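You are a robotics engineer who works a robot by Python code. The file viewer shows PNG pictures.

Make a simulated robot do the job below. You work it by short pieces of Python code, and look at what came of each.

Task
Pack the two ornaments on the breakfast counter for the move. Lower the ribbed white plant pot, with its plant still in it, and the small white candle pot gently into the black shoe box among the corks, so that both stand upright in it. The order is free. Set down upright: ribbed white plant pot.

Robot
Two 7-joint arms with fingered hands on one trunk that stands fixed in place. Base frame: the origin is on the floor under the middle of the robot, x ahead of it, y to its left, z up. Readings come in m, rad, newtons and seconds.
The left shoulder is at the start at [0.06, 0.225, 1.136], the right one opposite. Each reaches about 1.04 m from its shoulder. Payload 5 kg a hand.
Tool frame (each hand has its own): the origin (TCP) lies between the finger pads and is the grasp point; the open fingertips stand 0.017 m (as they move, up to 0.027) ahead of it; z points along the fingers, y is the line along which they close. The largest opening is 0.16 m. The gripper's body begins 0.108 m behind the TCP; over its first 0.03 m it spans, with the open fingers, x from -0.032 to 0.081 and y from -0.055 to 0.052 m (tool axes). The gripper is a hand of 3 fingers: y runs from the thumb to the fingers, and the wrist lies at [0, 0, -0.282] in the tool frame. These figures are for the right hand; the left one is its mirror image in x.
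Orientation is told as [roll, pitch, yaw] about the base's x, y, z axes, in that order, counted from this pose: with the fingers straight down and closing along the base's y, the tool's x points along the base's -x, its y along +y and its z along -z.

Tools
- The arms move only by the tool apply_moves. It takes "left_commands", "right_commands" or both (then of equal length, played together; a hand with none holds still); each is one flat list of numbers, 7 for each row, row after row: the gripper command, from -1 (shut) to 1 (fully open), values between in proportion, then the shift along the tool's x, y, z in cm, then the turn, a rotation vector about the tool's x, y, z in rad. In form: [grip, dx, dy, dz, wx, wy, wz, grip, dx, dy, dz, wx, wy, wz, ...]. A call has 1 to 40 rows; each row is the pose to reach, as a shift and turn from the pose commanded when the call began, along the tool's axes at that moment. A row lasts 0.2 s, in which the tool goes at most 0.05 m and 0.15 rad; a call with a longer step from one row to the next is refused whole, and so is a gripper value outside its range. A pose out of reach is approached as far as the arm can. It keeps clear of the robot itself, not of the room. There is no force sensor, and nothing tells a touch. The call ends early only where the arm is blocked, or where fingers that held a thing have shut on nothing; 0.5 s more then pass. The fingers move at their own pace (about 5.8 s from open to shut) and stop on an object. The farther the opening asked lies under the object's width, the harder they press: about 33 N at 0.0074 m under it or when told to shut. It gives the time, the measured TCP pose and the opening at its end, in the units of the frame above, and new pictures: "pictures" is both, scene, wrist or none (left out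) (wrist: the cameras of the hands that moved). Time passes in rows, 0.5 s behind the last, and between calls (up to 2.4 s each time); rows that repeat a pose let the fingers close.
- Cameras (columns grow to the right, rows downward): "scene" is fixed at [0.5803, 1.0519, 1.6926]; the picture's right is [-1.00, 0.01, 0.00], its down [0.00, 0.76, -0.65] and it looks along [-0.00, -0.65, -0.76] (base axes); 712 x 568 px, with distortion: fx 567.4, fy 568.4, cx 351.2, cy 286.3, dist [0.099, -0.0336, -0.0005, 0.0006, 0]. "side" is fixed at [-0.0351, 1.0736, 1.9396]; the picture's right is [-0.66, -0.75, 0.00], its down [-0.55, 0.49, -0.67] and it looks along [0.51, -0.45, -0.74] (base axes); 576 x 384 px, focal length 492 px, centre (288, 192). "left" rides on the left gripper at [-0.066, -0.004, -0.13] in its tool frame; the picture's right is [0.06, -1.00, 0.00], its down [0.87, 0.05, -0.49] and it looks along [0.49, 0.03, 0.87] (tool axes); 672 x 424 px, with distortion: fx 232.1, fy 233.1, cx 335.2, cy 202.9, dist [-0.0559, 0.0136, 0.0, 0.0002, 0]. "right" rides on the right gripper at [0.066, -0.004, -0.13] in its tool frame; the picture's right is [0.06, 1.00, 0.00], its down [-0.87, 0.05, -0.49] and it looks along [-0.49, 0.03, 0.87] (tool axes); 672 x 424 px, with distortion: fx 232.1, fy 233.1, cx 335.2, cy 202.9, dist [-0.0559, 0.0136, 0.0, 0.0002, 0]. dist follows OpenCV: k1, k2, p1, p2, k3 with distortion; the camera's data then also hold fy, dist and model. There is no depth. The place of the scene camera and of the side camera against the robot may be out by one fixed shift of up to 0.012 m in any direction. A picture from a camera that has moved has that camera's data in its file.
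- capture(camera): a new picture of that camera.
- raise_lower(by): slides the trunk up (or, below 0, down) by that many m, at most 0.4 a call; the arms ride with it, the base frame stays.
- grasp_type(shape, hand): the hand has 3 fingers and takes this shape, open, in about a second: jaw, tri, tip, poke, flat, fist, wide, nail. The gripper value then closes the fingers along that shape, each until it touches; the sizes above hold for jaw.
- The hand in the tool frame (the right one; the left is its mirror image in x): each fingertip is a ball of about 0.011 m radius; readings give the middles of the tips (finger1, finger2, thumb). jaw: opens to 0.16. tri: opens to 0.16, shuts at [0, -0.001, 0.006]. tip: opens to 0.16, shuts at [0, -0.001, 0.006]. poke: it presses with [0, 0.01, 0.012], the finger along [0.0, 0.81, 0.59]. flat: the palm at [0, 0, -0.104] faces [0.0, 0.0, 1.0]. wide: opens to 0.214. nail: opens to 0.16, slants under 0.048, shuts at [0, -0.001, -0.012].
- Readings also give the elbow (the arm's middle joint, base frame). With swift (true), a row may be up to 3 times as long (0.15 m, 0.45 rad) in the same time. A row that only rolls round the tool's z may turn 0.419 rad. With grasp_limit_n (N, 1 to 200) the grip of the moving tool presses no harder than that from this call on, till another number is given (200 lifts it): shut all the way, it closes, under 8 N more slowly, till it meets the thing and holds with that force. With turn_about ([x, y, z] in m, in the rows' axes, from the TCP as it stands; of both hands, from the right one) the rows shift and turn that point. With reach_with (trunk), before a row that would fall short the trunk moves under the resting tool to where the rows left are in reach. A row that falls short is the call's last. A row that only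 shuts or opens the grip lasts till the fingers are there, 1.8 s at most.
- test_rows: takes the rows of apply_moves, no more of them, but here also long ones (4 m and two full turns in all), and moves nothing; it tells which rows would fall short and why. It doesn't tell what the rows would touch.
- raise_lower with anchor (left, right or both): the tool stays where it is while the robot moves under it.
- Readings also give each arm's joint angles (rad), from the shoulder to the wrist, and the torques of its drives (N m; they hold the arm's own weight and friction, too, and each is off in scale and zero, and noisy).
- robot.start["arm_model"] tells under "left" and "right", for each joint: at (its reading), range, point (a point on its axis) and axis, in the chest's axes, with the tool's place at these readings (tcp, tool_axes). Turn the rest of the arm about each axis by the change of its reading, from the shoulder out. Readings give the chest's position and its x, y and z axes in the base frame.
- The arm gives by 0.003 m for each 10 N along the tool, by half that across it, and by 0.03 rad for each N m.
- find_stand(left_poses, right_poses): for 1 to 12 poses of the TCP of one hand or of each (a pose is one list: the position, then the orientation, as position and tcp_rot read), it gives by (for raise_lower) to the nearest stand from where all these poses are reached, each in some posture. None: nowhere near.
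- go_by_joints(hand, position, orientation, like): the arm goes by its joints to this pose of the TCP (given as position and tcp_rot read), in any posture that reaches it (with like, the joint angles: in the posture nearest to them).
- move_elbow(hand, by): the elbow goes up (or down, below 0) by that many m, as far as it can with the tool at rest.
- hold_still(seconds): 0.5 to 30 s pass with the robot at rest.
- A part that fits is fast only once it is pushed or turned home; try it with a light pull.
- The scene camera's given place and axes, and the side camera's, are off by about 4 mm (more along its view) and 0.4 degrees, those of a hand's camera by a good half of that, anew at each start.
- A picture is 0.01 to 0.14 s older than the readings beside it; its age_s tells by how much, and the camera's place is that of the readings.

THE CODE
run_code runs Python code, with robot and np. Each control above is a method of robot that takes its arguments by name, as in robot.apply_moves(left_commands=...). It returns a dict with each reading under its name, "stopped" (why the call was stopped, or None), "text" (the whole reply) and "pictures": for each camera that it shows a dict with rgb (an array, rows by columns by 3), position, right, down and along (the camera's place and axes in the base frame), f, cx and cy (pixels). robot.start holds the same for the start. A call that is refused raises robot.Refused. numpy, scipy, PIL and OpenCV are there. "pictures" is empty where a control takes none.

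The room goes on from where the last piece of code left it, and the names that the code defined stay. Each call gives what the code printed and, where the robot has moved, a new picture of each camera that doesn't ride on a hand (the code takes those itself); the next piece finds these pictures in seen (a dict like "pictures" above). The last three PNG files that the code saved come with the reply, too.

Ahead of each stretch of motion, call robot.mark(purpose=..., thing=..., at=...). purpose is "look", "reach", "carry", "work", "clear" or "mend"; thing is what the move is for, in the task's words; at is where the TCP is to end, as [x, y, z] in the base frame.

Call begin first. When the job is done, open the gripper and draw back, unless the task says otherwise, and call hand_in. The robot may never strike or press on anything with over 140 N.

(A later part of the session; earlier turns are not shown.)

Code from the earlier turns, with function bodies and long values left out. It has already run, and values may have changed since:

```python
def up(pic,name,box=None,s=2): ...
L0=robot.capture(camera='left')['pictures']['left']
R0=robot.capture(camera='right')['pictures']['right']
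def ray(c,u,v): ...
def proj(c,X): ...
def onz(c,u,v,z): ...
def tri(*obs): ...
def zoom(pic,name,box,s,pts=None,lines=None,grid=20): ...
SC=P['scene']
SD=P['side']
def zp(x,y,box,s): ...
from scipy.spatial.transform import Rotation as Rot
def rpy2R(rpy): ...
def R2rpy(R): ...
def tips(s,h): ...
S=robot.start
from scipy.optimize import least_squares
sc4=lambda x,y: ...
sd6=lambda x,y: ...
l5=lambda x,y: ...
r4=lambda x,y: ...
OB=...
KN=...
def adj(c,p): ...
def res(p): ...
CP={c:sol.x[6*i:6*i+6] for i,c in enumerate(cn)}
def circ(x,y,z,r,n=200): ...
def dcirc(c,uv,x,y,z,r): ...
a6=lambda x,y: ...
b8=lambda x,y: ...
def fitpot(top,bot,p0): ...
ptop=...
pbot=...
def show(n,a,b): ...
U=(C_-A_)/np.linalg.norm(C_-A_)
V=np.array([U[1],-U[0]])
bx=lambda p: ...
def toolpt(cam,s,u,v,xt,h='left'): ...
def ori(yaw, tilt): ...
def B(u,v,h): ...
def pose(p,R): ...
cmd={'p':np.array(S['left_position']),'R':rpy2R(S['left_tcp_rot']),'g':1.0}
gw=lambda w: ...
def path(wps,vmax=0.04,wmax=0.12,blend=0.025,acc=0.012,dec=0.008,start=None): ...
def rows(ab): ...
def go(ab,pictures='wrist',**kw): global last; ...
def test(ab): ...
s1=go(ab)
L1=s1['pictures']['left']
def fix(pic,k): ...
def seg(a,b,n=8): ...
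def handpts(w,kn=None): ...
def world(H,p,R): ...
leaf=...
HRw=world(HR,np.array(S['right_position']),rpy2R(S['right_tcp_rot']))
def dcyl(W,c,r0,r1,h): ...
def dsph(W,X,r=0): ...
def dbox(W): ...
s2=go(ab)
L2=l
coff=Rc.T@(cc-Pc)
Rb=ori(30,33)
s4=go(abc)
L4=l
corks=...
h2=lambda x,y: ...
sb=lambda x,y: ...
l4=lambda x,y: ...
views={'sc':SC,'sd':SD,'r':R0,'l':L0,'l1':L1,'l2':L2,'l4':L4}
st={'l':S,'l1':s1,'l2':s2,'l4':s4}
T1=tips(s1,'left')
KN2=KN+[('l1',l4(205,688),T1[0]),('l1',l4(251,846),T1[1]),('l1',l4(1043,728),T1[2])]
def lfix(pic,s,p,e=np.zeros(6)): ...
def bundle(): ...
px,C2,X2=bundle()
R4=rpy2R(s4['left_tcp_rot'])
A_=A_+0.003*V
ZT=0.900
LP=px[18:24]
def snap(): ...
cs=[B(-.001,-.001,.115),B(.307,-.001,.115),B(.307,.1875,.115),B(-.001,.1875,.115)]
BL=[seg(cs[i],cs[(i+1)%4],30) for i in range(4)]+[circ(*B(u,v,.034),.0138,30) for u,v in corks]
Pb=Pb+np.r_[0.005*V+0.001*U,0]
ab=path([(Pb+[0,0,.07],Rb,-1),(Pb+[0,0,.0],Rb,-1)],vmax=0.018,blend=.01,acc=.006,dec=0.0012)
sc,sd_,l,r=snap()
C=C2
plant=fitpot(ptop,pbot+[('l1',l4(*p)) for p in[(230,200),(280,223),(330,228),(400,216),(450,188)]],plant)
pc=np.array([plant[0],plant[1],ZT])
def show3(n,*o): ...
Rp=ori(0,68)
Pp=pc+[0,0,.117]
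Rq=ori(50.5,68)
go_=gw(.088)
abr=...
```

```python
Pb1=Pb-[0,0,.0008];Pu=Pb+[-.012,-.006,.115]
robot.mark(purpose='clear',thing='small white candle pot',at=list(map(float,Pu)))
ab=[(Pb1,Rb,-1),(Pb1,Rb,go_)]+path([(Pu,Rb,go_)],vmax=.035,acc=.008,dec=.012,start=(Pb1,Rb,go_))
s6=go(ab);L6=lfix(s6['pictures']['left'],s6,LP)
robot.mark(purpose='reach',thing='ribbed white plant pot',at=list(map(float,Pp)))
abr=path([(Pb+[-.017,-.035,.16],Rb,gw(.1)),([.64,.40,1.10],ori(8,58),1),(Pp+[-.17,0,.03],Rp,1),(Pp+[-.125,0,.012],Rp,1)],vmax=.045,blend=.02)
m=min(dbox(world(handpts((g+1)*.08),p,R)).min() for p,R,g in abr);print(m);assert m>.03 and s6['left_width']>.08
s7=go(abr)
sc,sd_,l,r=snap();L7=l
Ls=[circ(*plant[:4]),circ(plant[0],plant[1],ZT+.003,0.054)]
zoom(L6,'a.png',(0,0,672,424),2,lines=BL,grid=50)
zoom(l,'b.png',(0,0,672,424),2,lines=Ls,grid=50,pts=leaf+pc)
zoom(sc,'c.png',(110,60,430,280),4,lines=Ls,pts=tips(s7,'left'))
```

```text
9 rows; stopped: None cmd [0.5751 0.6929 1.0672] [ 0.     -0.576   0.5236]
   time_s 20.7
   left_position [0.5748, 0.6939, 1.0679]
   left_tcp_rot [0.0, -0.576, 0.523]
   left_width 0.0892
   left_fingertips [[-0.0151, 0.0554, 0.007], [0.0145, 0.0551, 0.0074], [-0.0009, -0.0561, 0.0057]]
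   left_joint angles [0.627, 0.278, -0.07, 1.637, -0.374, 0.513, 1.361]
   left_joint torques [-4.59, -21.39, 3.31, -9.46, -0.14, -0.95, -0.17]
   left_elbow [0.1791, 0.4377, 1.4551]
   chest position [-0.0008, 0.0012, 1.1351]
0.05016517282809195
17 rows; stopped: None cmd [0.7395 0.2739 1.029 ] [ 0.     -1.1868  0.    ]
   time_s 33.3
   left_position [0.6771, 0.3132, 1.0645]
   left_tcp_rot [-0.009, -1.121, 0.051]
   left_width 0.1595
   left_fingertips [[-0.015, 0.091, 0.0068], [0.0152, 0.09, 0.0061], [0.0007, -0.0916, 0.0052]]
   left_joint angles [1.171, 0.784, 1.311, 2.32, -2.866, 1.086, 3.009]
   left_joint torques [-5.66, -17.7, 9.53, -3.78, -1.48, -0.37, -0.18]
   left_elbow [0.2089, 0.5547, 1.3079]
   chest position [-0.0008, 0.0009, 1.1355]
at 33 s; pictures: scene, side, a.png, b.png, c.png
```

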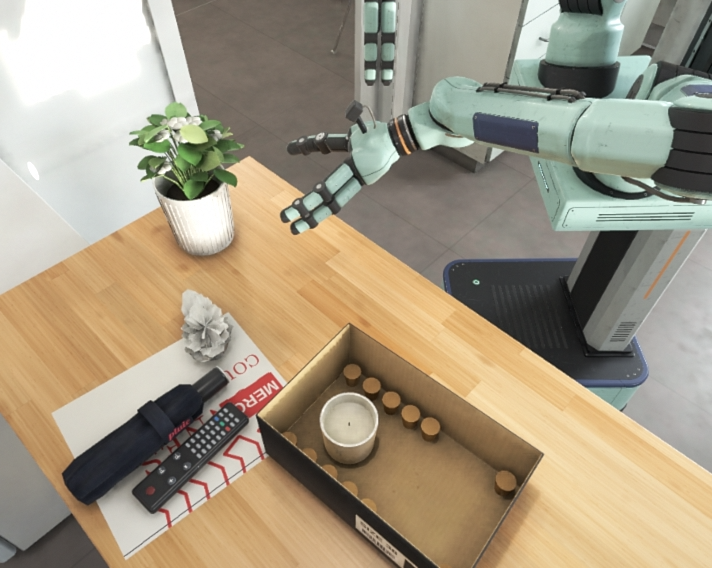

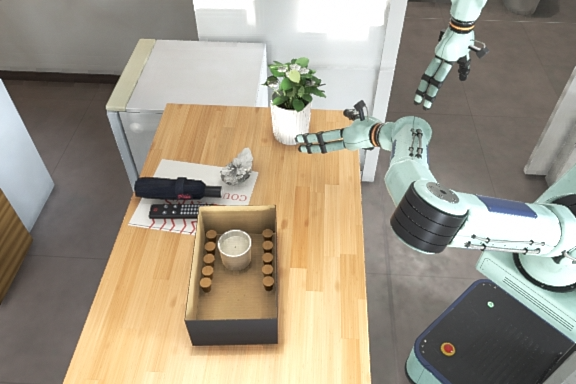

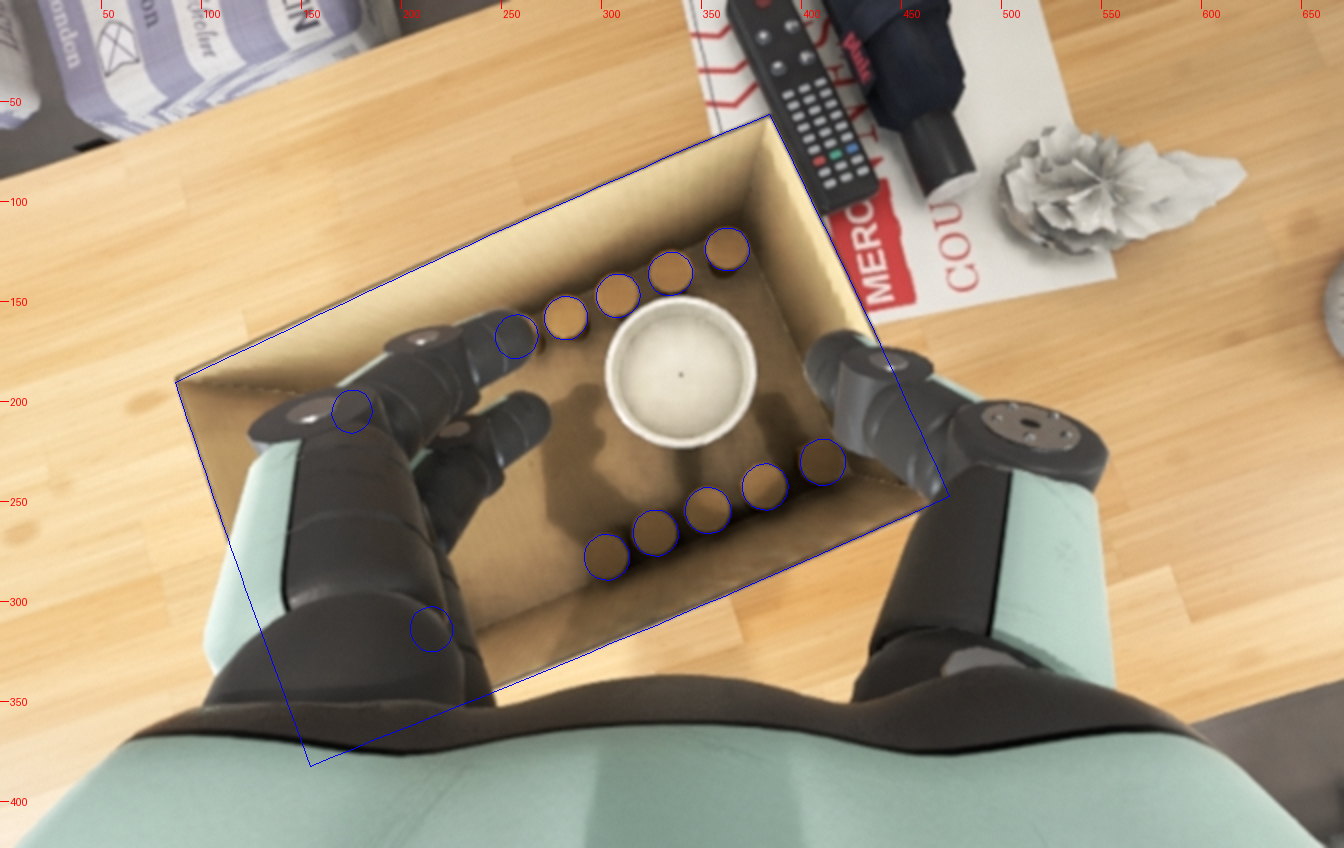

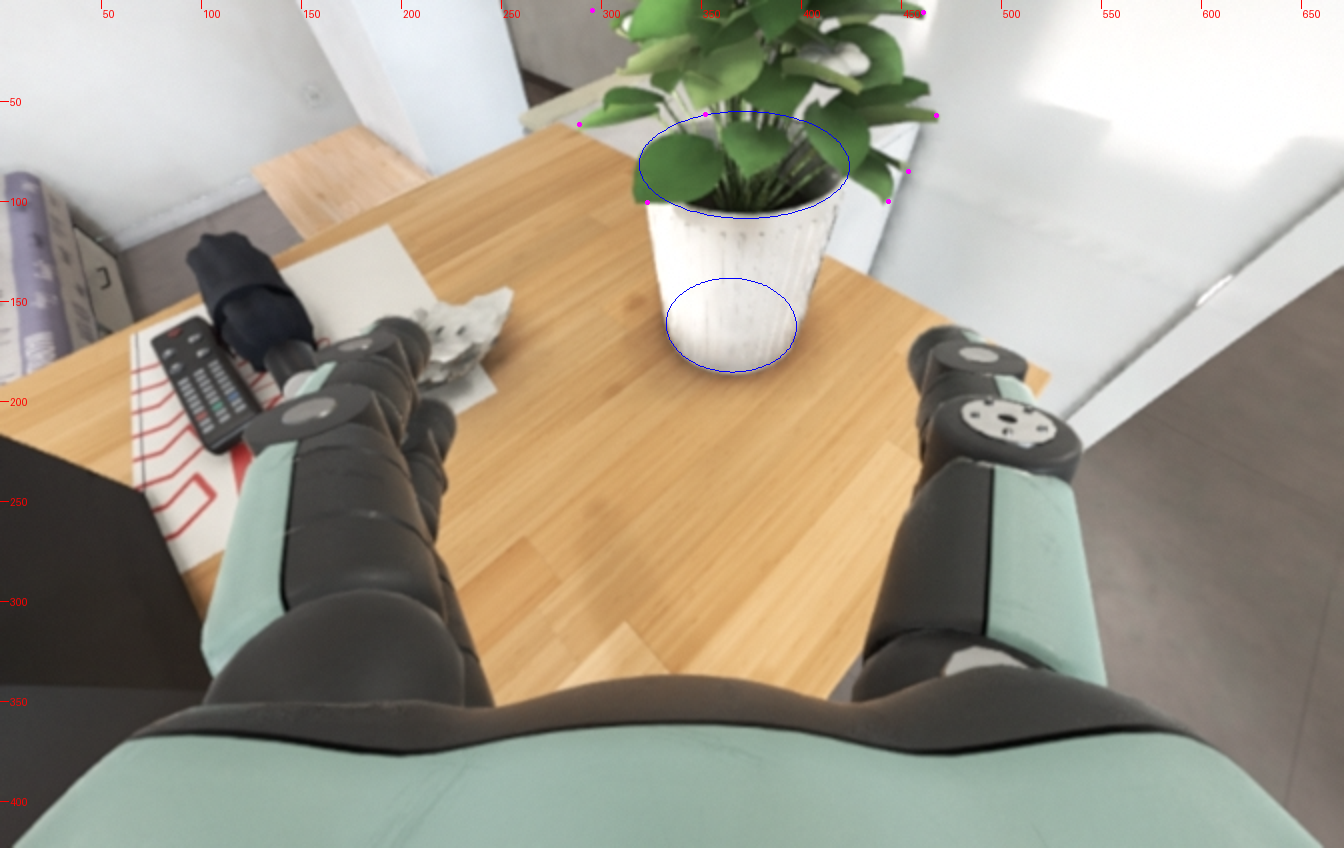

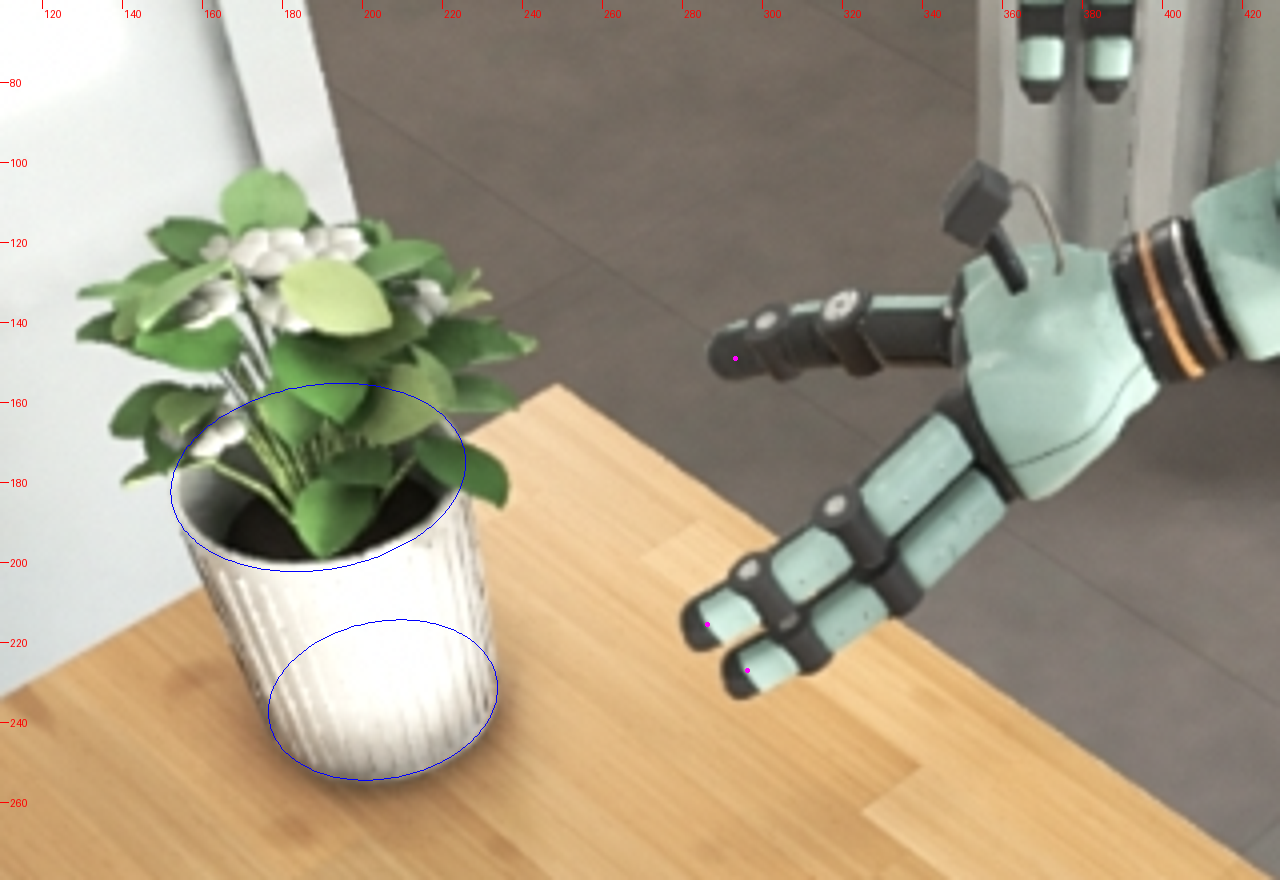

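```python
print(s7['text'])
AM=S['arm_model']['left'];q0=np.array(AM['at']);RG=np.array(AM['range']);PT=np.array(AM['point']);AX=np.array(AM['axis'])
AX/=np.linalg.norm(AX,axis=1)[:,None]
CH=np.array(s7['chest position'])
def fk(q,full=False):
    R=np.eye(3);t=np.zeros(3);js=[]
    for i in range(7):
        js.append(R@PT[i]+t+CH)
        Ri=Rot.from_rotvec(AX[i]*(q[i]-q0[i])).as_matrix();t=t+R@(PT[i]-Ri@PT[i]);R=R@Ri
    o=(R@np.array(AM['tcp'])+t+CH,R@np.array(AM['tool_axes']).T)
    return o+(np.array(js),) if full else o
q7=np.array(s7['left_joint angles']);p,R=fk(q7);print(p,R2rpy(R))
def ik(p,R,qs,w=0.003):
    def f(q):
        a,b=fk(q);return np.r_[(a-p)*3,Rot.from_matrix(b@R.T).as_rotvec(),w*(q-qs)]
    s=least_squares(f,np.clip(qs,RG[:,0]+.02,RG[:,1]-.02),bounds=(RG[:,0],RG[:,1]));return s.x,np.linalg.norm(s.fun[:6])
qf=q7.copy();qf[4]+=np.pi;qf[5]*=-1;qf[6]-=np.pi;print(qf,fk(qf)[0])
Ppre=Pp+[-.135,0,.015]
route=path([(Pp,Rp,1),(Pp+[0,0,.15],Rp,1),(B(.205,.093,.27),Rq,1),(B(.205,.093,.12),Rq,1),(B(.205,.093,.12)-Rq[:,2]*0.14,Rq,1)],start=(Ppre,Rp,1),vmax=.06)
q,e=ik(Ppre,Rp,qf);qpre=q;print(q,e)
for p,R,g in route:
    q,e=ik(p,R,q);print(p,np.round(q,2),round(e,4),fk(q,True)[2][3])
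print('joint-space way')
for t in np.linspace(0,1,13):
    p,R=fk(q7+(qpre-q7)*t);W=world(handpts(.16),p,R)
    print(p,'low %.3f pot %.3f leaves %.3f right %.3f box %.3f'%((W[:,2]-W[:,3]).min(),dcyl(W,pc,.053,.062,.14),dsph(W,leaf+pc),dsph(W,HRw,HRw[None,:,3]),dbox(W).min()))
```

```text
time_s: 33.3
left_position: [0.6771, 0.3132, 1.0645]
left_tcp_rot: [-0.009, -1.121, 0.051]
left_width: 0.1595
left_shape: jaw
left_fingertips: [[-0.015, 0.091, 0.0068], [0.0152, 0.09, 0.0061], [0.0007, -0.0916, 0.0052]]
left_joint angles: [1.171, 0.784, 1.311, 2.32, -2.866, 1.086, 3.009]
left_joint torques: [-5.66, -17.7, 9.53, -3.78, -1.48, -0.37, -0.18]
left_elbow: [0.2089, 0.5547, 1.3079]
left hand out of reach, approached as far as the arm can: row 13 (row 13: joint 5, 7 at its end (1 is at the shoulder); short by 0.033 m and 0.052 rad)
right_position: [0.5315, 0.0089, 1.1282]
right_tcp_rot: [-0.001, 0.001, 0.0]
right_width: 0.16
right_shape: jaw
right_fingertips: [[0.0149, 0.09, 0.0074], [-0.0154, 0.0899, 0.0072], [0.0003, -0.0913, 0.0046]]
right_joint angles: [-0.613, 0.546, -0.04, 1.557, -0.716, 1.484, -1.304]
right_joint torques: [-6.9, -19.75, 3.02, -10.02, 0.16, -0.01, 0.18]
right_elbow: [0.259, -0.2043, 1.4868]
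left joints allow a turn about the tool's z of: [6.109, -0.349]
trunk travel left (down, up): [-0.524, 0.066]
chest position: [-0.0008, 0.0009, 1.1355]
chest axes: [[1.0, 0.0001, -0.0001], [-0.0001, 1.0, 0.0001], [0.0001, -0.0001, 1.0]]
[0.6761 0.3139 1.0647] [-0.0078 -1.1205  0.0486]
[ 1.171   0.784   1.311   2.32    0.2756 -1.086  -0.1326] [0.7027 0.2732 1.1855]
[ 1.0487  1.0841  1.2862  2.2062  0.7541 -1.2324  0.3465] 1.3800481577854126e-05
[0.7361 0.2739 1.0313] [ 1.04  1.09  1.28  2.19  0.75 -1.22  0.34] 0.0 [0.2746 0.5604 1.2009]
[0.7538 0.2739 1.0293] [ 1.01  1.1   1.27  2.13  0.74 -1.19  0.31] 0.0 [0.284  0.5549 1.1972]
[0.7825 0.2739 1.0261] [ 0.96  1.12  1.25  2.04  0.74 -1.14  0.27] 0.0 [0.2993 0.545  1.1915]
[0.8219 0.2739 1.0222] [ 0.9   1.15  1.22  1.9   0.73 -1.07  0.2 ] 0.0 [0.3201 0.5294 1.1843]
[0.8584 0.2739 1.0326] [ 0.83  1.16  1.2   1.77  0.76 -0.99  0.13] 0.0 [0.3382 0.5121 1.1888]
[0.8645 0.2739 1.0836] [ 0.8   1.07  1.23  1.73  0.88 -0.97  0.08] 0.0 [0.3357 0.5049 1.2266]
[0.8633 0.2755 1.1394] [ 0.78  0.97  1.26  1.71  1.02 -0.95  0.01] 0.0 [0.3265 0.4981 1.2661]
[0.8445 0.3007 1.166 ] [ 0.83  0.9   1.29  1.75  1.08 -0.97  0.03] 0.0 [0.3037 0.5065 1.2907]
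[0.8105 0.346  1.1674] [ 0.94  0.84  1.32  1.85  1.08 -1.02  0.13] 0.0 [0.2687 0.5259 1.305 ]
[0.7758 0.3923 1.1677] [ 1.06  0.78  1.37  1.93  1.08 -1.06  0.21] 0.0 [0.2319 0.5408 1.3188]
[0.7411 0.4386 1.168 ] [ 1.19  0.73  1.42  2.    1.08 -1.08  0.27] 0.0 [0.1946 0.5511 1.3318]
[0.7064 0.4849 1.1683] [ 1.33  0.68  1.47  2.06  1.08 -1.09  0.32] 0.0 [0.1575 0.5574 1.343 ]
[0.6717 0.5312 1.1685] [ 1.47  0.65  1.53  2.1   1.08 -1.09  0.36] 0.0 [0.1215 0.5605 1.3517]
[0.637  0.5775 1.1688] [ 1.61  0.64  1.59  2.12  1.07 -1.08  0.38] 0.0 [0.0875 0.5615 1.3573]
[0.6023 0.6238 1.1691] [ 1.75  0.63  1.65  2.13  1.07 -1.08  0.38] 0.0 [0.056  0.5611 1.3597]
[0.5676 0.6701 1.1694] [ 1.86  0.64  1.69  2.13  1.07 -1.07  0.37] 0.0 [0.0276 0.5597 1.3596]
[0.5329 0.7164 1.1696] [ 1.96  0.65  1.72  2.1   1.07 -1.05  0.36] 0.0 [0.0029 0.5575 1.358 ]
[0.5012 0.7587 1.1649] [ 2.03  0.67  1.73  2.08  1.05 -1.04  0.35] 0.0 [-0.0156  0.5576  1.3524]
[0.4911 0.7722 1.124 ] [ 2.    0.76  1.65  2.1   0.95 -1.1   0.4 ] 0.0 [-0.0186  0.5755  1.3208]
[0.4907 0.7723 1.0684] [ 1.94  0.87  1.55  2.13  0.83 -1.18  0.46] 0.0 [-0.0155  0.5972  1.2738]
[0.4847 0.7649 1.0334] [ 1.93  0.95  1.5   2.16  0.75 -1.23  0.5 ] 0.0 [-0.0181  0.6063  1.2446]
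[0.4653 0.7415 1.0367] [ 1.98  0.93  1.53  2.26  0.77 -1.29  0.55] 0.0 [-0.0333  0.6006  1.2523]
[0.4454 0.7173 1.0489] [ 2.04  0.9   1.59  2.35  0.81 -1.33  0.59] 0.0 [-0.0489  0.591   1.2684]
[0.4295 0.6981 1.059 ] [ 2.1   0.88  1.65  2.43  0.84 -1.37  0.62] 0.0 [-0.0611  0.582   1.2816]
[0.4181 0.6842 1.0662] [ 2.14  0.86  1.69  2.48  0.87 -1.39  0.65] 0.0 [-0.0699  0.5748  1.2912]
[0.411  0.6756 1.0707] [ 2.16  0.85  1.72  2.51  0.89 -1.4   0.66] 0.0 [-0.0753  0.57    1.2971]
[0.4083 0.6723 1.0724] [ 2.17  0.84  1.73  2.52  0.89 -1.4   0.66] 0.0 [-0.0774  0.5681  1.2994]
joint-space way
[0.6761 0.3139 1.0647] low 1.037 pot 0.115 leaves 0.077 right 0.137 box 0.173
[0.65   0.2658 1.0161] low 0.988 pot 0.131 leaves 0.100 right 0.106 box 0.208
[0.6196 0.2099 0.9919] low 0.957 pot 0.129 leaves 0.127 right 0.078 box 0.257
[0.5926 0.1538 0.9938] low 0.949 pot 0.148 leaves 0.135 right 0.052 box 0.296
[0.5764 0.1055 1.0183] low 0.964 pot 0.174 leaves 0.143 right 0.022 box 0.297
[0.5756 0.0723 1.0579] low 0.998 pot 0.190 leaves 0.149 right -0.003 box 0.295
[0.5914 0.059  1.102 ] low 1.041 pot 0.189 leaves 0.144 right -0.017 box 0.294
[0.6212 0.0669 1.1393] low 1.080 pot 0.174 leaves 0.122 right -0.014 box 0.292
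[0.659  0.0939 1.1603] low 1.102 pot 0.139 leaves 0.086 right -0.007 box 0.291
[0.6965 0.135  1.1589] low 1.099 pot 0.097 leaves 0.045 right 0.038 box 0.291
[0.7252 0.1832 1.134 ] low 1.082 pot 0.059 leaves 0.029 right 0.068 box 0.290
[0.7376 0.2316 1.0892] low 1.047 pot 0.050 leaves 0.015 right 0.093 box 0.270
[0.7295 0.2739 1.032 ] low 1.004 pot 0.080 leaves 0.047 right 0.115 box 0.224
at 33 s; pictures: none, as the robot has not moved
```

```python
T=[]
T.append(show3('104',(C['sc'],*a6(425,657)),(C['sd'],*b8(222,475)),(L7,*h2(580,125))))
T.append(show3('150',(C['sc'],*a6(693,580)),(C['sd'],*b8(425,533)),(L7,*h2(636,202))))
T.append(show3('174',(C['sc'],*a6(718,432)),(C['sd'],*b8(525,455)),(L7,*h2(749,179))))
T.append(show3('210',(C['sc'],*a6(744,338)),(C['sd'],*b8(648,420)),(L7,*h2(890,201))))
T.append(show3('219',(C['sd'],*b8(640,372)),(C['l2'],*h2(246,69)),(L7,*h2(905,171))))
T.append(show3('227',(C['sc'],*a6(660,225)),(C['sd'],*b8(645,315)),(L7,*h2(936,117))))
T.append(show3('200',(C['sc'],*a6(690,298)),(L7,*h2(862,180))))
T.append(show3('199',(C['sc'],*a6(678,266)),(L7,*h2(862,92))))
T.append(show3('160',(C['sc'],*a6(615,440)),(C['sd'],*b8(445,412)),(L7,*h2(680,80))))
T.append(show3('150base',(C['sc'],*a6(565,495)),(L7,*h2(708,143))))
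def leafpts(t,L=.045,Wd=.015):
    d=np.r_[t[:2]/np.hypot(*t[:2]),0];n=np.array([-d[1],d[0],0]);a=np.linspace(0,2*np.pi,25)
    s=(1-np.cos(a))/2
    return t-np.outer(s*L,d)+np.outer(np.sign(np.sin(a))*np.sin(np.pi*s)**.8*Wd,n)+np.outer(np.sin(np.pi*s)*.003,[0,0,1])
LV=[leafpts(t)+pc for t in T[:8]]+[leafpts(leaf[i])+pc for i in(2,6,7,8)]
zoom(L7,'a.png',(270,0,490,130),6,lines=LV);zoom(sc,'b.png',(120,90,280,230),7,lines=LV)
LA=np.nan_to_num(np.concatenate(LV))
for tilt in(68,70):
  for yaw in range(-60,41,10):
    R=ori(yaw,tilt);W=world(handpts(.124),pc+[0,0,.117],R)
    print(tilt,yaw,np.round([dsph(W,np.nan_to_num(x)) for x in LV],3))
```

```text
104 r 0.092 az 104 h 0.173 [-0.0226  0.0891  0.1729] [0.0011, 0.0011, 0.0002]
150 r 0.106 az 149 h 0.169 [-0.0902  0.0548  0.1695] [0.0008, 0.0014, 0.0011]
174 r 0.093 az 176 h 0.180 [-0.0924  0.007   0.1804] [0.0008, 0.0014, 0.0016]
210 r 0.107 az 211 h 0.166 [-0.0913 -0.055   0.1662] [0.0003, 0.0005, 0.0002]
219 r 0.101 az 219 h 0.173 [-0.0783 -0.0635  0.1733] [0.002, 0.0013, 0.0008]
227 r 0.100 az 227 h 0.191 [-0.0691 -0.0729  0.1915] [0.0009, 0.0003, 0.0006]
200 r 0.094 az 211 h 0.177 [-0.0805 -0.0476  0.177 ] [0.0074, 0.0074]
199 r 0.088 az 203 h 0.206 [-0.081  -0.0347  0.2059] [0.0, 0.0]
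160 r 0.082 az 154 h 0.206 [-0.0739  0.0353  0.2056] [0.0042, 0.0041, 0.004]
150base r 0.056 az 155 h 0.173 [-0.0508  0.0232  0.1732] [0.0008, 0.0008]
68 -60 [0.002 0.    0.025 0.03  0.041 0.061 0.039 0.062 0.007 0.092 0.064 0.032]
68 -50 [-0.006 -0.006  0.02   0.024  0.035  0.056  0.034  0.057  0.011  0.088
  0.057  0.026]
68 -40 [-0.005 -0.009  0.011  0.018  0.029  0.05   0.028  0.049  0.019  0.084
  0.049  0.021]
68 -30 [-0.001 -0.009  0.004  0.013  0.024  0.044  0.024  0.039  0.028  0.079
  0.041  0.018]
68 -20 [ 0.003 -0.008 -0.001  0.008  0.019  0.04   0.019  0.03   0.038  0.075
  0.034  0.016]
68 -10 [ 0.008 -0.013 -0.003  0.003  0.014  0.033  0.014  0.022  0.048  0.07
  0.027  0.018]
68 0 [ 0.013 -0.013 -0.003 -0.002  0.009  0.021  0.007  0.017  0.055  0.061
  0.022  0.021]
68 10 [ 0.018 -0.007 -0.001 -0.006  0.003  0.009  0.001  0.015  0.06   0.053
  0.021  0.021]
68 20 [ 0.023 -0.003 -0.001 -0.009 -0.001  0.    -0.003  0.014  0.064  0.044
  0.022  0.022]
68 30 [ 0.028  0.002  0.    -0.008 -0.004 -0.003 -0.004  0.014  0.068  0.036
  0.028  0.025]
68 40 [ 0.034  0.006  0.005 -0.009 -0.005 -0.002 -0.003  0.016  0.073  0.028
  0.035  0.028]
70 -60 [0.003 0.001 0.027 0.031 0.041 0.062 0.041 0.064 0.01  0.093 0.069 0.035]
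70 -50 [-0.003 -0.003  0.023  0.025  0.036  0.057  0.035  0.059  0.014  0.089
  0.061  0.029]
70 -40 [-0.003 -0.006  0.014  0.02   0.031  0.052  0.03   0.052  0.022  0.085
  0.053  0.024]
70 -30 [ 0.001 -0.005  0.006  0.015  0.026  0.046  0.026  0.042  0.031  0.081
  0.046  0.021]
70 -20 [ 0.005 -0.004  0.     0.011  0.021  0.042  0.022  0.034  0.041  0.077
  0.039  0.02 ]
70 -10 [ 0.01  -0.013 -0.002  0.006  0.017  0.036  0.017  0.026  0.051  0.073
  0.032  0.021]
70 0 [ 0.014 -0.01  -0.001  0.001  0.012  0.024  0.008  0.021  0.058  0.065
  0.027  0.024]
70 10 [ 0.019 -0.004  0.001 -0.003  0.002  0.013  0.001  0.016  0.062  0.056
  0.026  0.025]
70 20 [ 0.024 -0.     0.002 -0.007 -0.003  0.004 -0.003  0.015  0.066  0.047
  0.027  0.025]
70 30 [ 0.029  0.004  0.004 -0.009 -0.005  0.001 -0.004  0.015  0.07   0.038
  0.033  0.027]
70 40 [ 0.034  0.008  0.008 -0.009 -0.005  0.001 -0.003  0.02   0.075  0.03
  0.04   0.03 ]
at 33 s; pictures: a.png, b.png
```

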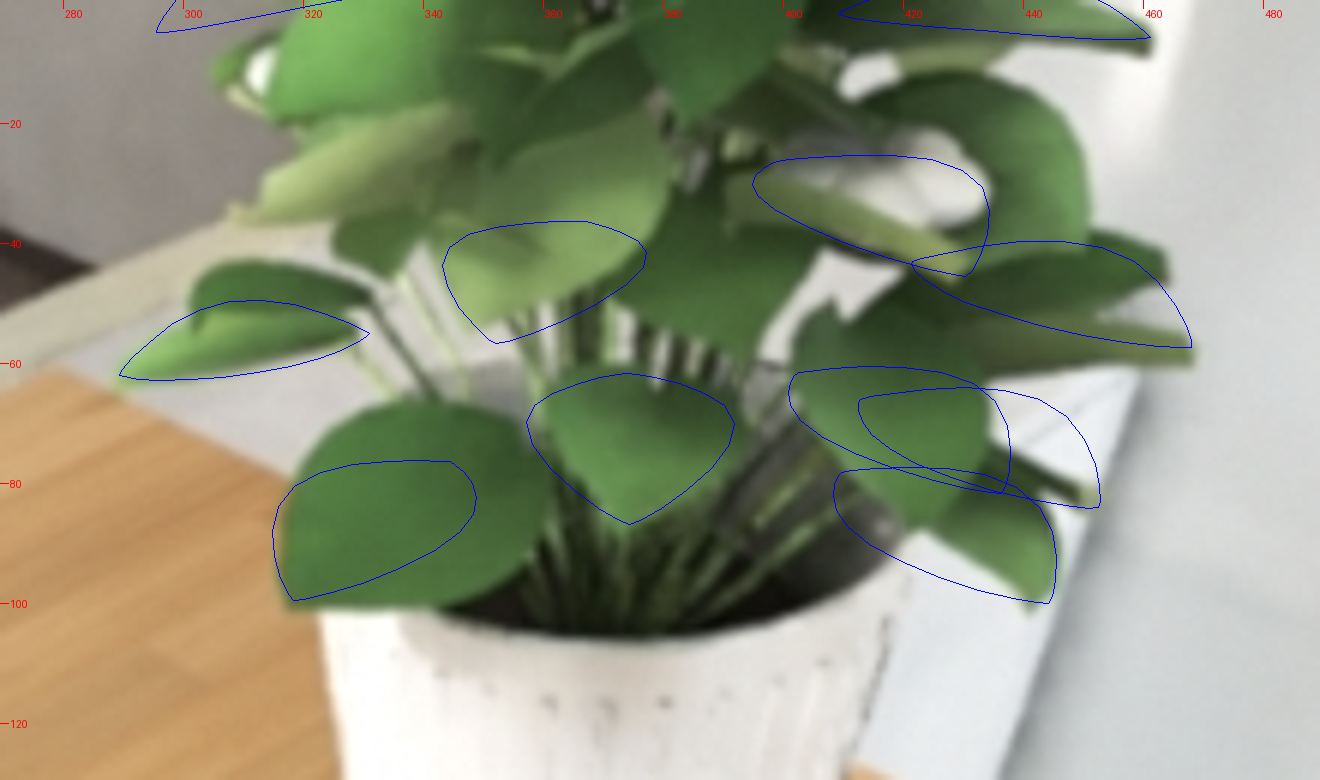

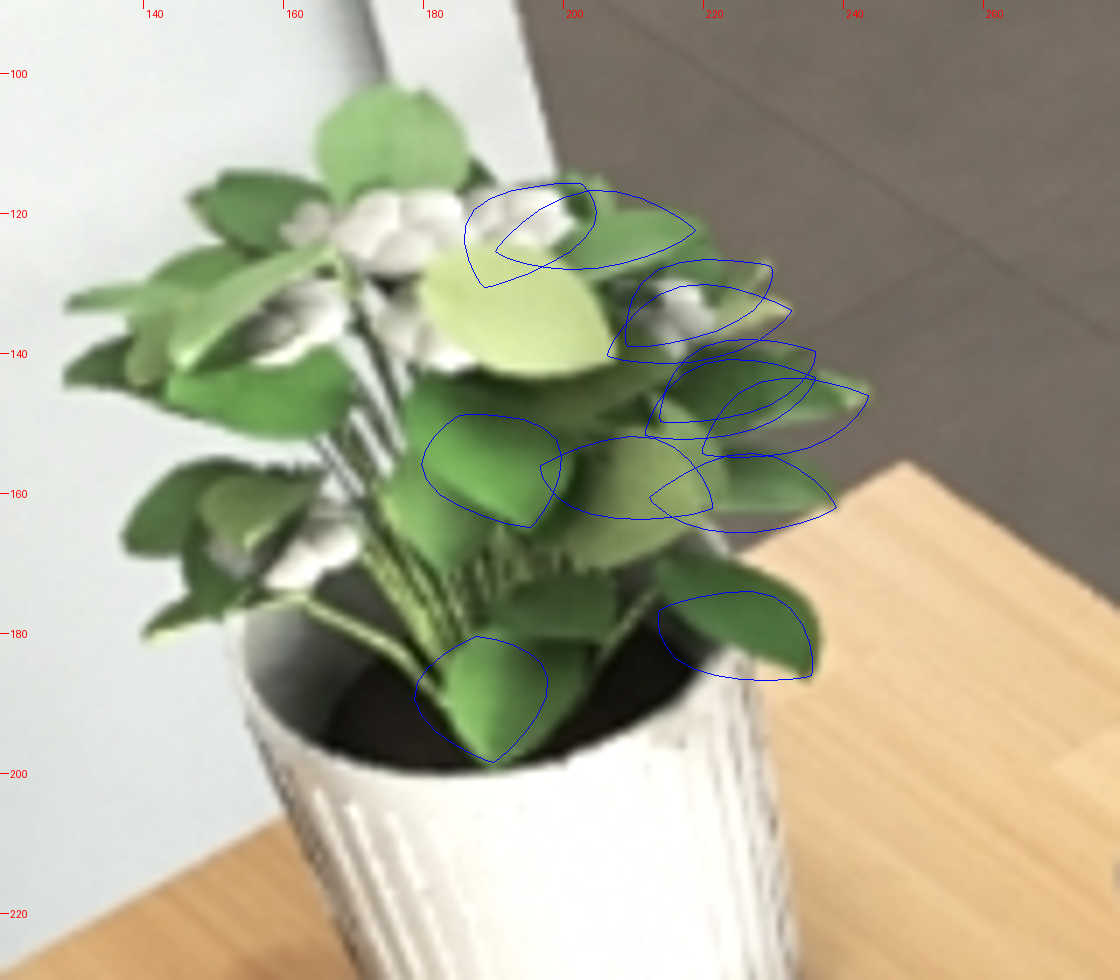

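```python
def ik3(p,R,qs,q3):
    def f(q):
        a,b=fk(q);return np.r_[(a-p)*3,Rot.from_matrix(b@R.T).as_rotvec(),(q[2]-q3)*.1,0.001*(q-qs)]
    lo=RG[:,0].copy();hi=RG[:,1].copy();hi[5]=-.05
    s=least_squares(f,np.clip(qs,lo+.02,hi-.02),bounds=(lo,hi));return s.x,np.linalg.norm(s.fun[:6])
def jpath(qa,qb):
    o=[];pa=fk(qa)[0];pb=fk(qb)[0]
    for t in np.linspace(0,1,15):
        p,R=fk(qa+(qb-qa)*t);W=world(handpts(.16),p,R)
        o.append([(W[:,2]-W[:,3]).min()-ZT,dsph(W,LA),dsph(W,HRw,HRw[None,:,3]),dbox(W).min(),p[2]-min(pa[2],pb[2]),-np.linalg.norm(seg(pa,pb,20)-p,axis=1).min()])
    return np.min(o,0)
for yaw in(-35,-25,12):
  for back,up_ in((.14,.02),(.17,.04)):
    R=ori(yaw,70);d=np.array([np.cos(np.radians(yaw)),np.sin(np.radians(yaw)),0]);p=pc+[0,0,.117+up_]-d*back
    q=qpre
    for q3 in(1.6,1.3,1.0,.7,.4,0.1):
        q,e=ik3(p,R,q,q3)
        print(yaw,back,np.round(q,2),round(e,3),'counter,leaf,right,box,sink,dev',np.round(jpath(q7,q),3))
```

```text
-35 0.14 [ 1.32  1.35  1.6   1.73  2.05 -0.61 -1.86] 0.0 counter,leaf,right,box,sink,dev [ 0.045  0.014 -0.005  0.09  -0.057 -0.172]
-35 0.14 [ 1.28  1.07  1.3   1.73  2.72 -0.31 -2.48] 0.0 counter,leaf,right,box,sink,dev [ 0.014  0.007  0.002  0.09  -0.089 -0.192]
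-35 0.14 [ 1.27  1.03  1.26  1.73  2.86 -0.29 -2.61] 0.003 counter,leaf,right,box,sink,dev [ 0.01   0.005  0.     0.09  -0.092 -0.198]
-35 0.14 [ 1.27  1.03  1.26  1.73  2.86 -0.28 -2.61] 0.006 counter,leaf,right,box,sink,dev [ 0.01   0.004 -0.     0.091 -0.092 -0.198]
-35 0.14 [ 1.27  1.02  1.25  1.73  2.86 -0.28 -2.61] 0.01 counter,leaf,right,box,sink,dev [ 0.009  0.003 -0.001  0.092 -0.092 -0.199]
-35 0.14 [ 1.26  1.02  1.25  1.73  2.86 -0.28 -2.61] 0.013 counter,leaf,right,box,sink,dev [ 0.009  0.002 -0.001  0.092 -0.092 -0.199]
-35 0.17 [ 1.39  1.28  1.6   1.77  2.17 -0.59 -1.93] 0.0 counter,leaf,right,box,sink,dev [ 0.042  0.032 -0.005  0.096 -0.08  -0.17 ]
-35 0.17 [ 1.36  1.01  1.33  1.77  2.86 -0.34 -2.58] 0.0 counter,leaf,right,box,sink,dev [ 0.014  0.021  0.001  0.096 -0.108 -0.191]
-35 0.17 [ 1.36  1.    1.33  1.77  2.86 -0.33 -2.58] 0.004 counter,leaf,right,box,sink,dev [ 0.014  0.021  0.001  0.097 -0.108 -0.192]
-35 0.17 [ 1.35  1.    1.32  1.77  2.86 -0.33 -2.58] 0.007 counter,leaf,right,box,sink,dev [ 0.014  0.02   0.     0.097 -0.108 -0.192]
-35 0.17 [ 1.35  1.    1.32  1.77  2.86 -0.33 -2.58] 0.01 counter,leaf,right,box,sink,dev [ 0.013  0.02  -0.     0.098 -0.108 -0.193]
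-35 0.17 [ 1.35  0.99  1.32  1.78  2.86 -0.32 -2.58] 0.013 counter,leaf,right,box,sink,dev [ 0.013  0.02  -0.001  0.098 -0.108 -0.193]
-25 0.14 [ 1.35  1.37  1.6   1.95  1.35 -0.6  -1.12] 0.0 counter,leaf,right,box,sink,dev [ 0.046  0.028 -0.023  0.131 -0.057 -0.195]
-25 0.14 [ 1.3   1.02  1.3   1.95  0.89 -0.2  -0.62] 0.0 counter,leaf,right,box,sink,dev [ 0.02  -0.001  0.038  0.131 -0.083 -0.177]
-25 0.14 [ 1.17  0.78  1.    1.95 -0.84 -0.22  1.3 ] 0.0 counter,leaf,right,box,sink,dev [ 0.03   0.053  0.137  0.131 -0.074 -0.116]
-25 0.14 [ 0.97  0.64  0.7   1.95 -1.05 -0.43  1.76] 0.0 counter,leaf,right,box,sink,dev [ 0.017  0.059  0.137  0.131 -0.086 -0.126]
-25 0.14 [ 0.75  0.56  0.4   1.95 -1.04 -0.61  1.95] 0.0 counter,leaf,right,box,sink,dev [-0.006  0.064  0.136  0.131 -0.107 -0.151]
-25 0.14 [ 0.52  0.53  0.1   1.95 -1.   -0.76  2.08] 0.0 counter,leaf,right,box,sink,dev [-0.033  0.066  0.131  0.131 -0.131 -0.18 ]
-25 0.17 [ 1.42  1.27  1.6   2.01  1.4  -0.53 -1.11] 0.0 counter,leaf,right,box,sink,dev [ 0.043  0.049 -0.008  0.126 -0.081 -0.192]
-25 0.17 [ 1.37  0.91  1.3   2.01  0.69 -0.12 -0.38] 0.0 counter,leaf,right,box,sink,dev [ 0.019  0.022  0.054  0.126 -0.103 -0.17 ]
-25 0.17 [ 1.23  0.68  1.    2.01 -1.08 -0.27  1.62] 0.0 counter,leaf,right,box,sink,dev [ 0.042  0.065  0.137  0.126 -0.084 -0.102]
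-25 0.17 [ 1.03  0.55  0.7   2.01 -1.13 -0.48  1.9 ] 0.0 counter,leaf,right,box,sink,dev [ 0.025  0.068  0.137  0.126 -0.099 -0.119]
-25 0.17 [ 0.8   0.48  0.4   2.01 -1.1  -0.64  2.03] 0.0 counter,leaf,right,box,sink,dev [ 0.002  0.07   0.137  0.126 -0.12  -0.145]
-25 0.17 [ 0.56  0.45  0.1   2.01 -1.05 -0.78  2.14] 0.0 counter,leaf,right,box,sink,dev [-0.024  0.073  0.131  0.126 -0.144 -0.174]
12 0.14 [ 0.92  1.68  1.6   2.21  0.84 -1.98  0.22] 0.0 counter,leaf,right,box,sink,dev [ 0.077  0.031 -0.039  0.173 -0.02  -0.35 ]
12 0.14 [ 0.87  1.24  1.3   2.21  0.93 -1.79  0.61] 0.0 counter,leaf,right,box,sink,dev [ 0.06   0.015 -0.022  0.173 -0.033 -0.304]
12 0.14 [ 0.71  0.92  1.    2.21  0.92 -1.59  0.87] 0.0 counter,leaf,right,box,sink,dev [ 0.041  0.009 -0.022  0.173 -0.049 -0.279]
12 0.14 [ 0.49  0.74  0.7   2.21  0.89 -1.43  1.06] 0.0 counter,leaf,right,box,sink,dev [ 0.018  0.013 -0.021  0.173 -0.067 -0.273]
12 0.14 [ 0.25  0.65  0.4   2.21  0.85 -1.32  1.21] 0.0 counter,leaf,right,box,sink,dev [-0.005  0.044 -0.019  0.173 -0.088 -0.28 ]
12 0.14 [ 0.    0.61  0.1   2.21  0.8  -1.22  1.35] 0.0 counter,leaf,right,box,sink,dev [-0.034  0.048 -0.003  0.173 -0.112 -0.295]
12 0.17 [ 0.91  1.61  1.6   2.3   0.97 -2.11  0.36] 0.0 counter,leaf,right,box,sink,dev [ 0.075  0.056 -0.051  0.173 -0.039 -0.34 ]
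12 0.17 [ 0.86  1.14  1.3   2.3   1.02 -1.85  0.71] 0.0 counter,leaf,right,box,sink,dev [ 0.059  0.039 -0.026  0.173 -0.053 -0.295]
12 0.17 [ 0.69  0.83  1.    2.3   1.   -1.61  0.95] 0.0 counter,leaf,right,box,sink,dev [ 0.041  0.034 -0.022  0.173 -0.068 -0.273]
12 0.17 [ 0.47  0.65  0.7   2.3   0.95 -1.45  1.11] 0.0 counter,leaf,right,box,sink,dev [ 0.02   0.035 -0.02   0.173 -0.086 -0.27 ]
12 0.17 [ 0.22  0.57  0.4   2.3   0.9  -1.34  1.24] 0.0 counter,leaf,right,box,sink,dev [-0.002  0.054 -0.021  0.173 -0.106 -0.278]
12 0.17 [-0.03  0.53  0.1   2.3   0.85 -1.24  1.36] 0.0 counter,leaf,right,box,sink,dev [-0.029  0.069 -0.016  0.173 -0.129 -0.294]
at 33 s; pictures: none, as the robot has not moved
```

```python
for yaw in(-25,-20):
  for back,up_ in((.16,.06),(.17,.09),(.18,.12)):
    R=ori(yaw,70);d=np.array([np.cos(np.radians(yaw)),np.sin(np.radians(yaw)),0]);p=pc+[0,0,.117+up_]-d*back
    q=np.array([0.75,0.56,0.4,1.95,-1.04,-0.61,1.95])
    for q3 in(.4,.7,.9,1.1):
        q,e=ik3(p,R,q,q3)
        print(yaw,p,np.round(q,2),round(e,3),np.round(jpath(q7,q),3))
for yaw in(-25,-20):
  for q3 in(0.1,.4,.7,.9):
    q=np.array([0.75,0.56,0.4,1.95,-1.04,-0.61,1.95])
    for p,R in[(Pp,ori(yaw,70)),(Pp+[0,0,.15],ori(yaw,70)),(np.array([.7,.5,1.17]),ori(15,70)),(B(.205,.093,.27),ori(48,70)),(B(.205,.093,.12),ori(48,70)),(B(.205,-.03,.165),ori(48,70))]:
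        q,e=ik3(p,R,q,q3);print(yaw,np.round(q,2),round(e,3))
    print()
```

```text
-25 [0.7195 0.3415 1.077 ] [ 0.77  0.45  0.4   1.98 -1.14 -0.61  2.1 ] 0.0 [ 0.012  0.059  0.137  0.141 -0.119 -0.134]
-25 [0.7195 0.3415 1.077 ] [ 1.    0.52  0.7   1.98 -1.18 -0.45  1.97] 0.0 [ 0.036  0.059  0.137  0.141 -0.097 -0.107]
-25 [0.7195 0.3415 1.077 ] [ 1.13  0.59  0.9   1.98 -1.18 -0.32  1.83] 0.0 [ 0.049  0.056  0.137  0.141 -0.086 -0.093]
-25 [0.7195 0.3415 1.077 ] [ 1.25  0.71  1.1   1.98 -1.02 -0.16  1.51] 0.0 [ 0.054  0.051  0.137  0.141 -0.082 -0.09 ]
-25 [0.7105 0.3458 1.107 ] [ 0.77  0.38  0.4   1.99 -1.22 -0.61  2.22] 0.0 [ 0.026  0.062  0.137  0.156 -0.108 -0.119]
-25 [0.7105 0.3458 1.107 ] [ 1.    0.44  0.7   1.99 -1.28 -0.47  2.13] 0.0 [ 0.051  0.061  0.137  0.158 -0.085 -0.092]
-25 [0.7105 0.3458 1.107 ] [ 1.15  0.5   0.9   1.99 -1.31 -0.35  2.05] 0.0 [ 0.066  0.062  0.137  0.158 -0.071 -0.076]
-25 [0.7105 0.3458 1.107 ] [ 1.27  0.6   1.1   1.99 -1.32 -0.2   1.91] 0.0 [ 0.078  0.064  0.137  0.158 -0.06  -0.064]
-25 [0.7014 0.35   1.137 ] [ 0.77  0.31  0.4   1.99 -1.31 -0.62  2.35] 0.0 [ 0.042  0.068  0.137  0.167 -0.096 -0.104]
-25 [0.7014 0.35   1.137 ] [ 1.02  0.36  0.7   1.99 -1.38 -0.5   2.3 ] 0.0 [ 0.066  0.071  0.137  0.169 -0.072 -0.077]
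-25 [0.7014 0.35   1.137 ] [ 1.16  0.41  0.9   1.99 -1.44 -0.39  2.26] 0.0 [ 0.082  0.073  0.137  0.166 -0.056 -0.059]
-25 [0.7014 0.35   1.137 ] [ 1.3   0.5   1.1   1.99 -1.54 -0.25  2.22] 0.0 [ 0.099  0.077  0.137  0.163 -0.041 -0.042]
-20 [0.7142 0.3286 1.077 ] [ 0.72  0.42  0.4   2.08 -0.8  -0.6   1.83] 0.0 [ 0.002  0.049  0.121  0.161 -0.127 -0.16 ]
-20 [0.7142 0.3286 1.077 ] [ 0.96  0.49  0.7   2.08 -0.73 -0.48  1.61] 0.0 [ 0.022  0.046  0.113  0.161 -0.109 -0.139]
-20 [0.7142 0.3286 1.077 ] [ 1.1   0.56  0.9   2.08 -0.6  -0.38  1.36] 0.0 [ 0.032  0.044  0.104  0.161 -0.1   -0.132]
-20 [0.7142 0.3286 1.077 ] [ 1.23  0.68  1.1   2.08 -0.25 -0.3   0.88] 0.0 [ 0.035  0.033  0.083  0.161 -0.097 -0.139]
-20 [0.7048 0.3321 1.107 ] [ 0.73  0.34  0.4   2.09 -0.89 -0.58  1.95] 0.0 [ 0.016  0.057  0.119  0.173 -0.117 -0.144]
-20 [0.7048 0.3321 1.107 ] [ 0.97  0.4   0.7   2.09 -0.84 -0.47  1.77] 0.0 [ 0.036  0.053  0.113  0.173 -0.098 -0.123]
-20 [0.7048 0.3321 1.107 ] [ 1.12  0.46  0.9   2.09 -0.75 -0.37  1.58] 0.0 [ 0.046  0.05   0.107  0.17  -0.089 -0.114]
-20 [0.7048 0.3321 1.107 ] [ 1.25  0.56  1.1   2.09 -0.48 -0.27  1.18] 0.0 [ 0.049  0.045  0.092  0.168 -0.085 -0.117]
-20 [0.6954 0.3355 1.137 ] [ 0.73  0.27  0.4   2.09 -1.   -0.56  2.08] 0.0 [ 0.031  0.063  0.119  0.173 -0.106 -0.128]
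-20 [0.6954 0.3355 1.137 ] [ 0.98  0.31  0.7   2.09 -0.98 -0.46  1.96] 0.0 [ 0.051  0.064  0.116  0.172 -0.086 -0.106]
-20 [0.6954 0.3355 1.137 ] [ 1.13  0.37  0.9   2.09 -0.93 -0.38  1.82] 0.0 [ 0.062  0.065  0.113  0.17  -0.075 -0.094]
-20 [0.6954 0.3355 1.137 ] [ 1.27  0.45  1.1   2.09 -0.77 -0.27  1.55] 0.0 [ 0.068  0.064  0.105  0.166 -0.069 -0.091]
-25 [ 0.34  0.78  0.1   1.58 -1.02 -0.58  2.13] 0.0
-25 [ 0.25  0.57  0.1   1.52 -1.51 -0.44  2.68] 0.0
-25 [ 0.46  0.19  0.1   2.06  0.15 -0.52  1.32] 0.0
-25 [ 0.94  0.06  0.1   2.08  0.26 -0.56  1.38] 0.0
-25 [ 1.01  0.36  0.1   2.14  0.23 -0.99  1.58] 0.0
-25 [ 1.01  0.1   0.1   2.51  0.27 -1.12  1.65] 0.0

-25 [ 0.54  0.82  0.4   1.58 -1.06 -0.4   1.92] 0.0
-25 [ 0.45  0.6   0.4   1.52 -1.72 -0.29  2.7 ] 0.0
-25 [ 0.72  0.21  0.4   2.06  0.25 -0.52  1.18] 0.0
-25 [ 1.22  0.06  0.4   2.08  0.28 -0.56  1.34] 0.0
-25 [ 1.26  0.39  0.4   2.14  0.28 -0.99  1.44] 0.0
-25 [ 1.3   0.1   0.4   2.51  0.29 -1.12  1.61] 0.0

-25 [ 0.72  0.91  0.7   1.58 -0.96 -0.21  1.56] 0.0
-25 [ 0.64  0.67  0.7   1.52 -2.24 -0.14  3.  ] 0.0
-25 [ 0.98  0.24  0.7   2.06  0.37 -0.54  1.02] 0.0
-25 [ 1.51  0.07  0.7   2.08  0.32 -0.57  1.29] 0.0
-25 [ 1.5   0.45  0.7   2.14  0.34 -1.    1.27] 0.0
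-25 [ 1.58  0.12  0.7   2.51  0.31 -1.12  1.56] 0.0

-25 [ 0.82  0.99  0.9   1.58 -0.31 -0.1   0.72] 0.0
-25 [ 0.67  0.68  0.75  1.53 -2.27 -0.12  3.  ] 0.008
-25 [ 1.14  0.28  0.9   2.06  0.47 -0.56  0.88] 0.0
-25 [ 1.69  0.09  0.9   2.08  0.36 -0.57  1.24] 0.0
-25 [ 1.65  0.52  0.9   2.14  0.39 -1.01  1.13] 0.0
-25 [ 1.77  0.15  0.9   2.51  0.33 -1.12  1.51] 0.0

-20 [ 0.31  0.77  0.1   1.64 -0.74 -0.56  1.9 ] 0.0
-20 [ 0.22  0.55  0.1   1.58 -1.24 -0.34  2.4 ] 0.0
-20 [ 0.46  0.19  0.1   2.06  0.15 -0.52  1.32] 0.0
-20 [ 0.94  0.06  0.1   2.08  0.26 -0.56  1.38] 0.0
-20 [ 1.01  0.36  0.1   2.14  0.23 -0.99  1.58] 0.0
-20 [ 1.01  0.1   0.1   2.51  0.27 -1.12  1.65] 0.0

-20 [ 0.51  0.81  0.4   1.64 -0.66 -0.41  1.59] 0.0
-20 [ 0.43  0.58  0.4   1.58 -1.25 -0.2   2.23] 0.0
-20 [ 0.72  0.21  0.4   2.06  0.25 -0.52  1.18] 0.0
-20 [ 1.22  0.06  0.4   2.08  0.28 -0.56  1.34] 0.0
-20 [ 1.26  0.39  0.4   2.14  0.28 -0.99  1.44] 0.0
-20 [ 1.3   0.1   0.4   2.51  0.29 -1.12  1.61] 0.0

-20 [ 0.7   0.89  0.7   1.64 -0.36 -0.29  1.04] 0.0
-20 [ 0.62  0.65  0.7   1.58 -0.66 -0.05  1.43] 0.0
-20 [ 0.98  0.24  0.7   2.06  0.37 -0.54  1.02] 0.0
-20 [ 1.51  0.07  0.7   2.08  0.32 -0.57  1.29] 0.0
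-20 [ 1.5   0.45  0.7   2.14  0.34 -1.    1.27] 0.0
-20 [ 1.58  0.12  0.7   2.51  0.31 -1.12  1.56] 0.0

-20 [ 0.81  0.98  0.9   1.64  0.11 -0.26  0.43] 0.0
-20 [ 0.73  0.72  0.9   1.58  1.19 -0.11 -0.49] 0.0
-20 [ 1.14  0.28  0.9   2.06  0.47 -0.56  0.88] 0.0
-20 [ 1.69  0.09  0.9   2.08  0.36 -0.57  1.24] 0.0
-20 [ 1.65  0.52  0.9   2.14  0.39 -1.01  1.13] 0.0
-20 [ 1.77  0.15  0.9   2.51  0.33 -1.12  1.51] 0.0
at 33 s; pictures: none, as the robot has not moved
```

```python
Pj=np.array([0.7014,0.35,1.137]);Rj=ori(-25,70)
qj,e=ik3(Pj,Rj,np.array([1.3,0.5,1.1,1.99,-1.54,-0.25,2.22]),1.08);print(qj,jpath(q7,qj))
robot.mark(purpose='mend',thing='ribbed white plant pot',at=list(map(float,Pj)))
s8=last=robot.go_by_joints(hand='left',position=list(map(float,Pj)),orientation=list(map(float,R2rpy(Rj))),like=list(map(float,qj)))
print(s8['text'])
cmd.update(p=Pj,R=Rj,g=1.0)
sc,sd_,l,r=snap();L8=l
zoom(l,'a.png',(0,0,672,424),2,lines=Ls+LV,grid=50)
```

```text
[ 1.2833  0.4937  1.08    1.9944 -1.5262 -0.2693  2.226 ] [ 0.097   0.0765  0.1372  0.163  -0.0424 -0.0439]
time_s: 36.8
left_position: [0.7023, 0.3504, 1.1363]
left_tcp_rot: [0.005, -1.218, -0.44]
left_width: 0.1595
left_shape: jaw
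left_fingertips: [[-0.015, 0.091, 0.0068], [0.0152, 0.09, 0.0061], [0.0007, -0.0916, 0.0052]]
left_joint angles: [1.265, 0.475, 1.047, 1.993, -1.522, -0.293, 2.244]
left_joint torques: [-5.38, -18.48, 8.28, -6.55, -0.07, -1.28, -0.13]
left_elbow: [0.1523, 0.5155, 1.3991]
right_position: [0.5314, 0.009, 1.1283]
right_tcp_rot: [-0.001, 0.001, 0.0]
right_width: 0.16
right_shape: jaw
right_fingertips: [[0.0149, 0.09, 0.0074], [-0.0154, 0.0899, 0.0072], [0.0003, -0.0913, 0.0046]]
right_joint angles: [-0.613, 0.545, -0.04, 1.555, -0.716, 1.484, -1.304]
right_joint torques: [-6.55, -20.5, 2.44, -10.57, 0.32, -0.03, 0.18]
right_elbow: [0.259, -0.2043, 1.4868]
trunk travel left (down, up): [-0.524, 0.066]
chest position: [-0.0008, 0.0012, 1.1354]
chest axes: [[1.0, 0.0, -0.0001], [0.0, 1.0, -0.0002], [0.0001, 0.0002, 1.0]]
at 37 s; pictures: scene, side, a.png
```

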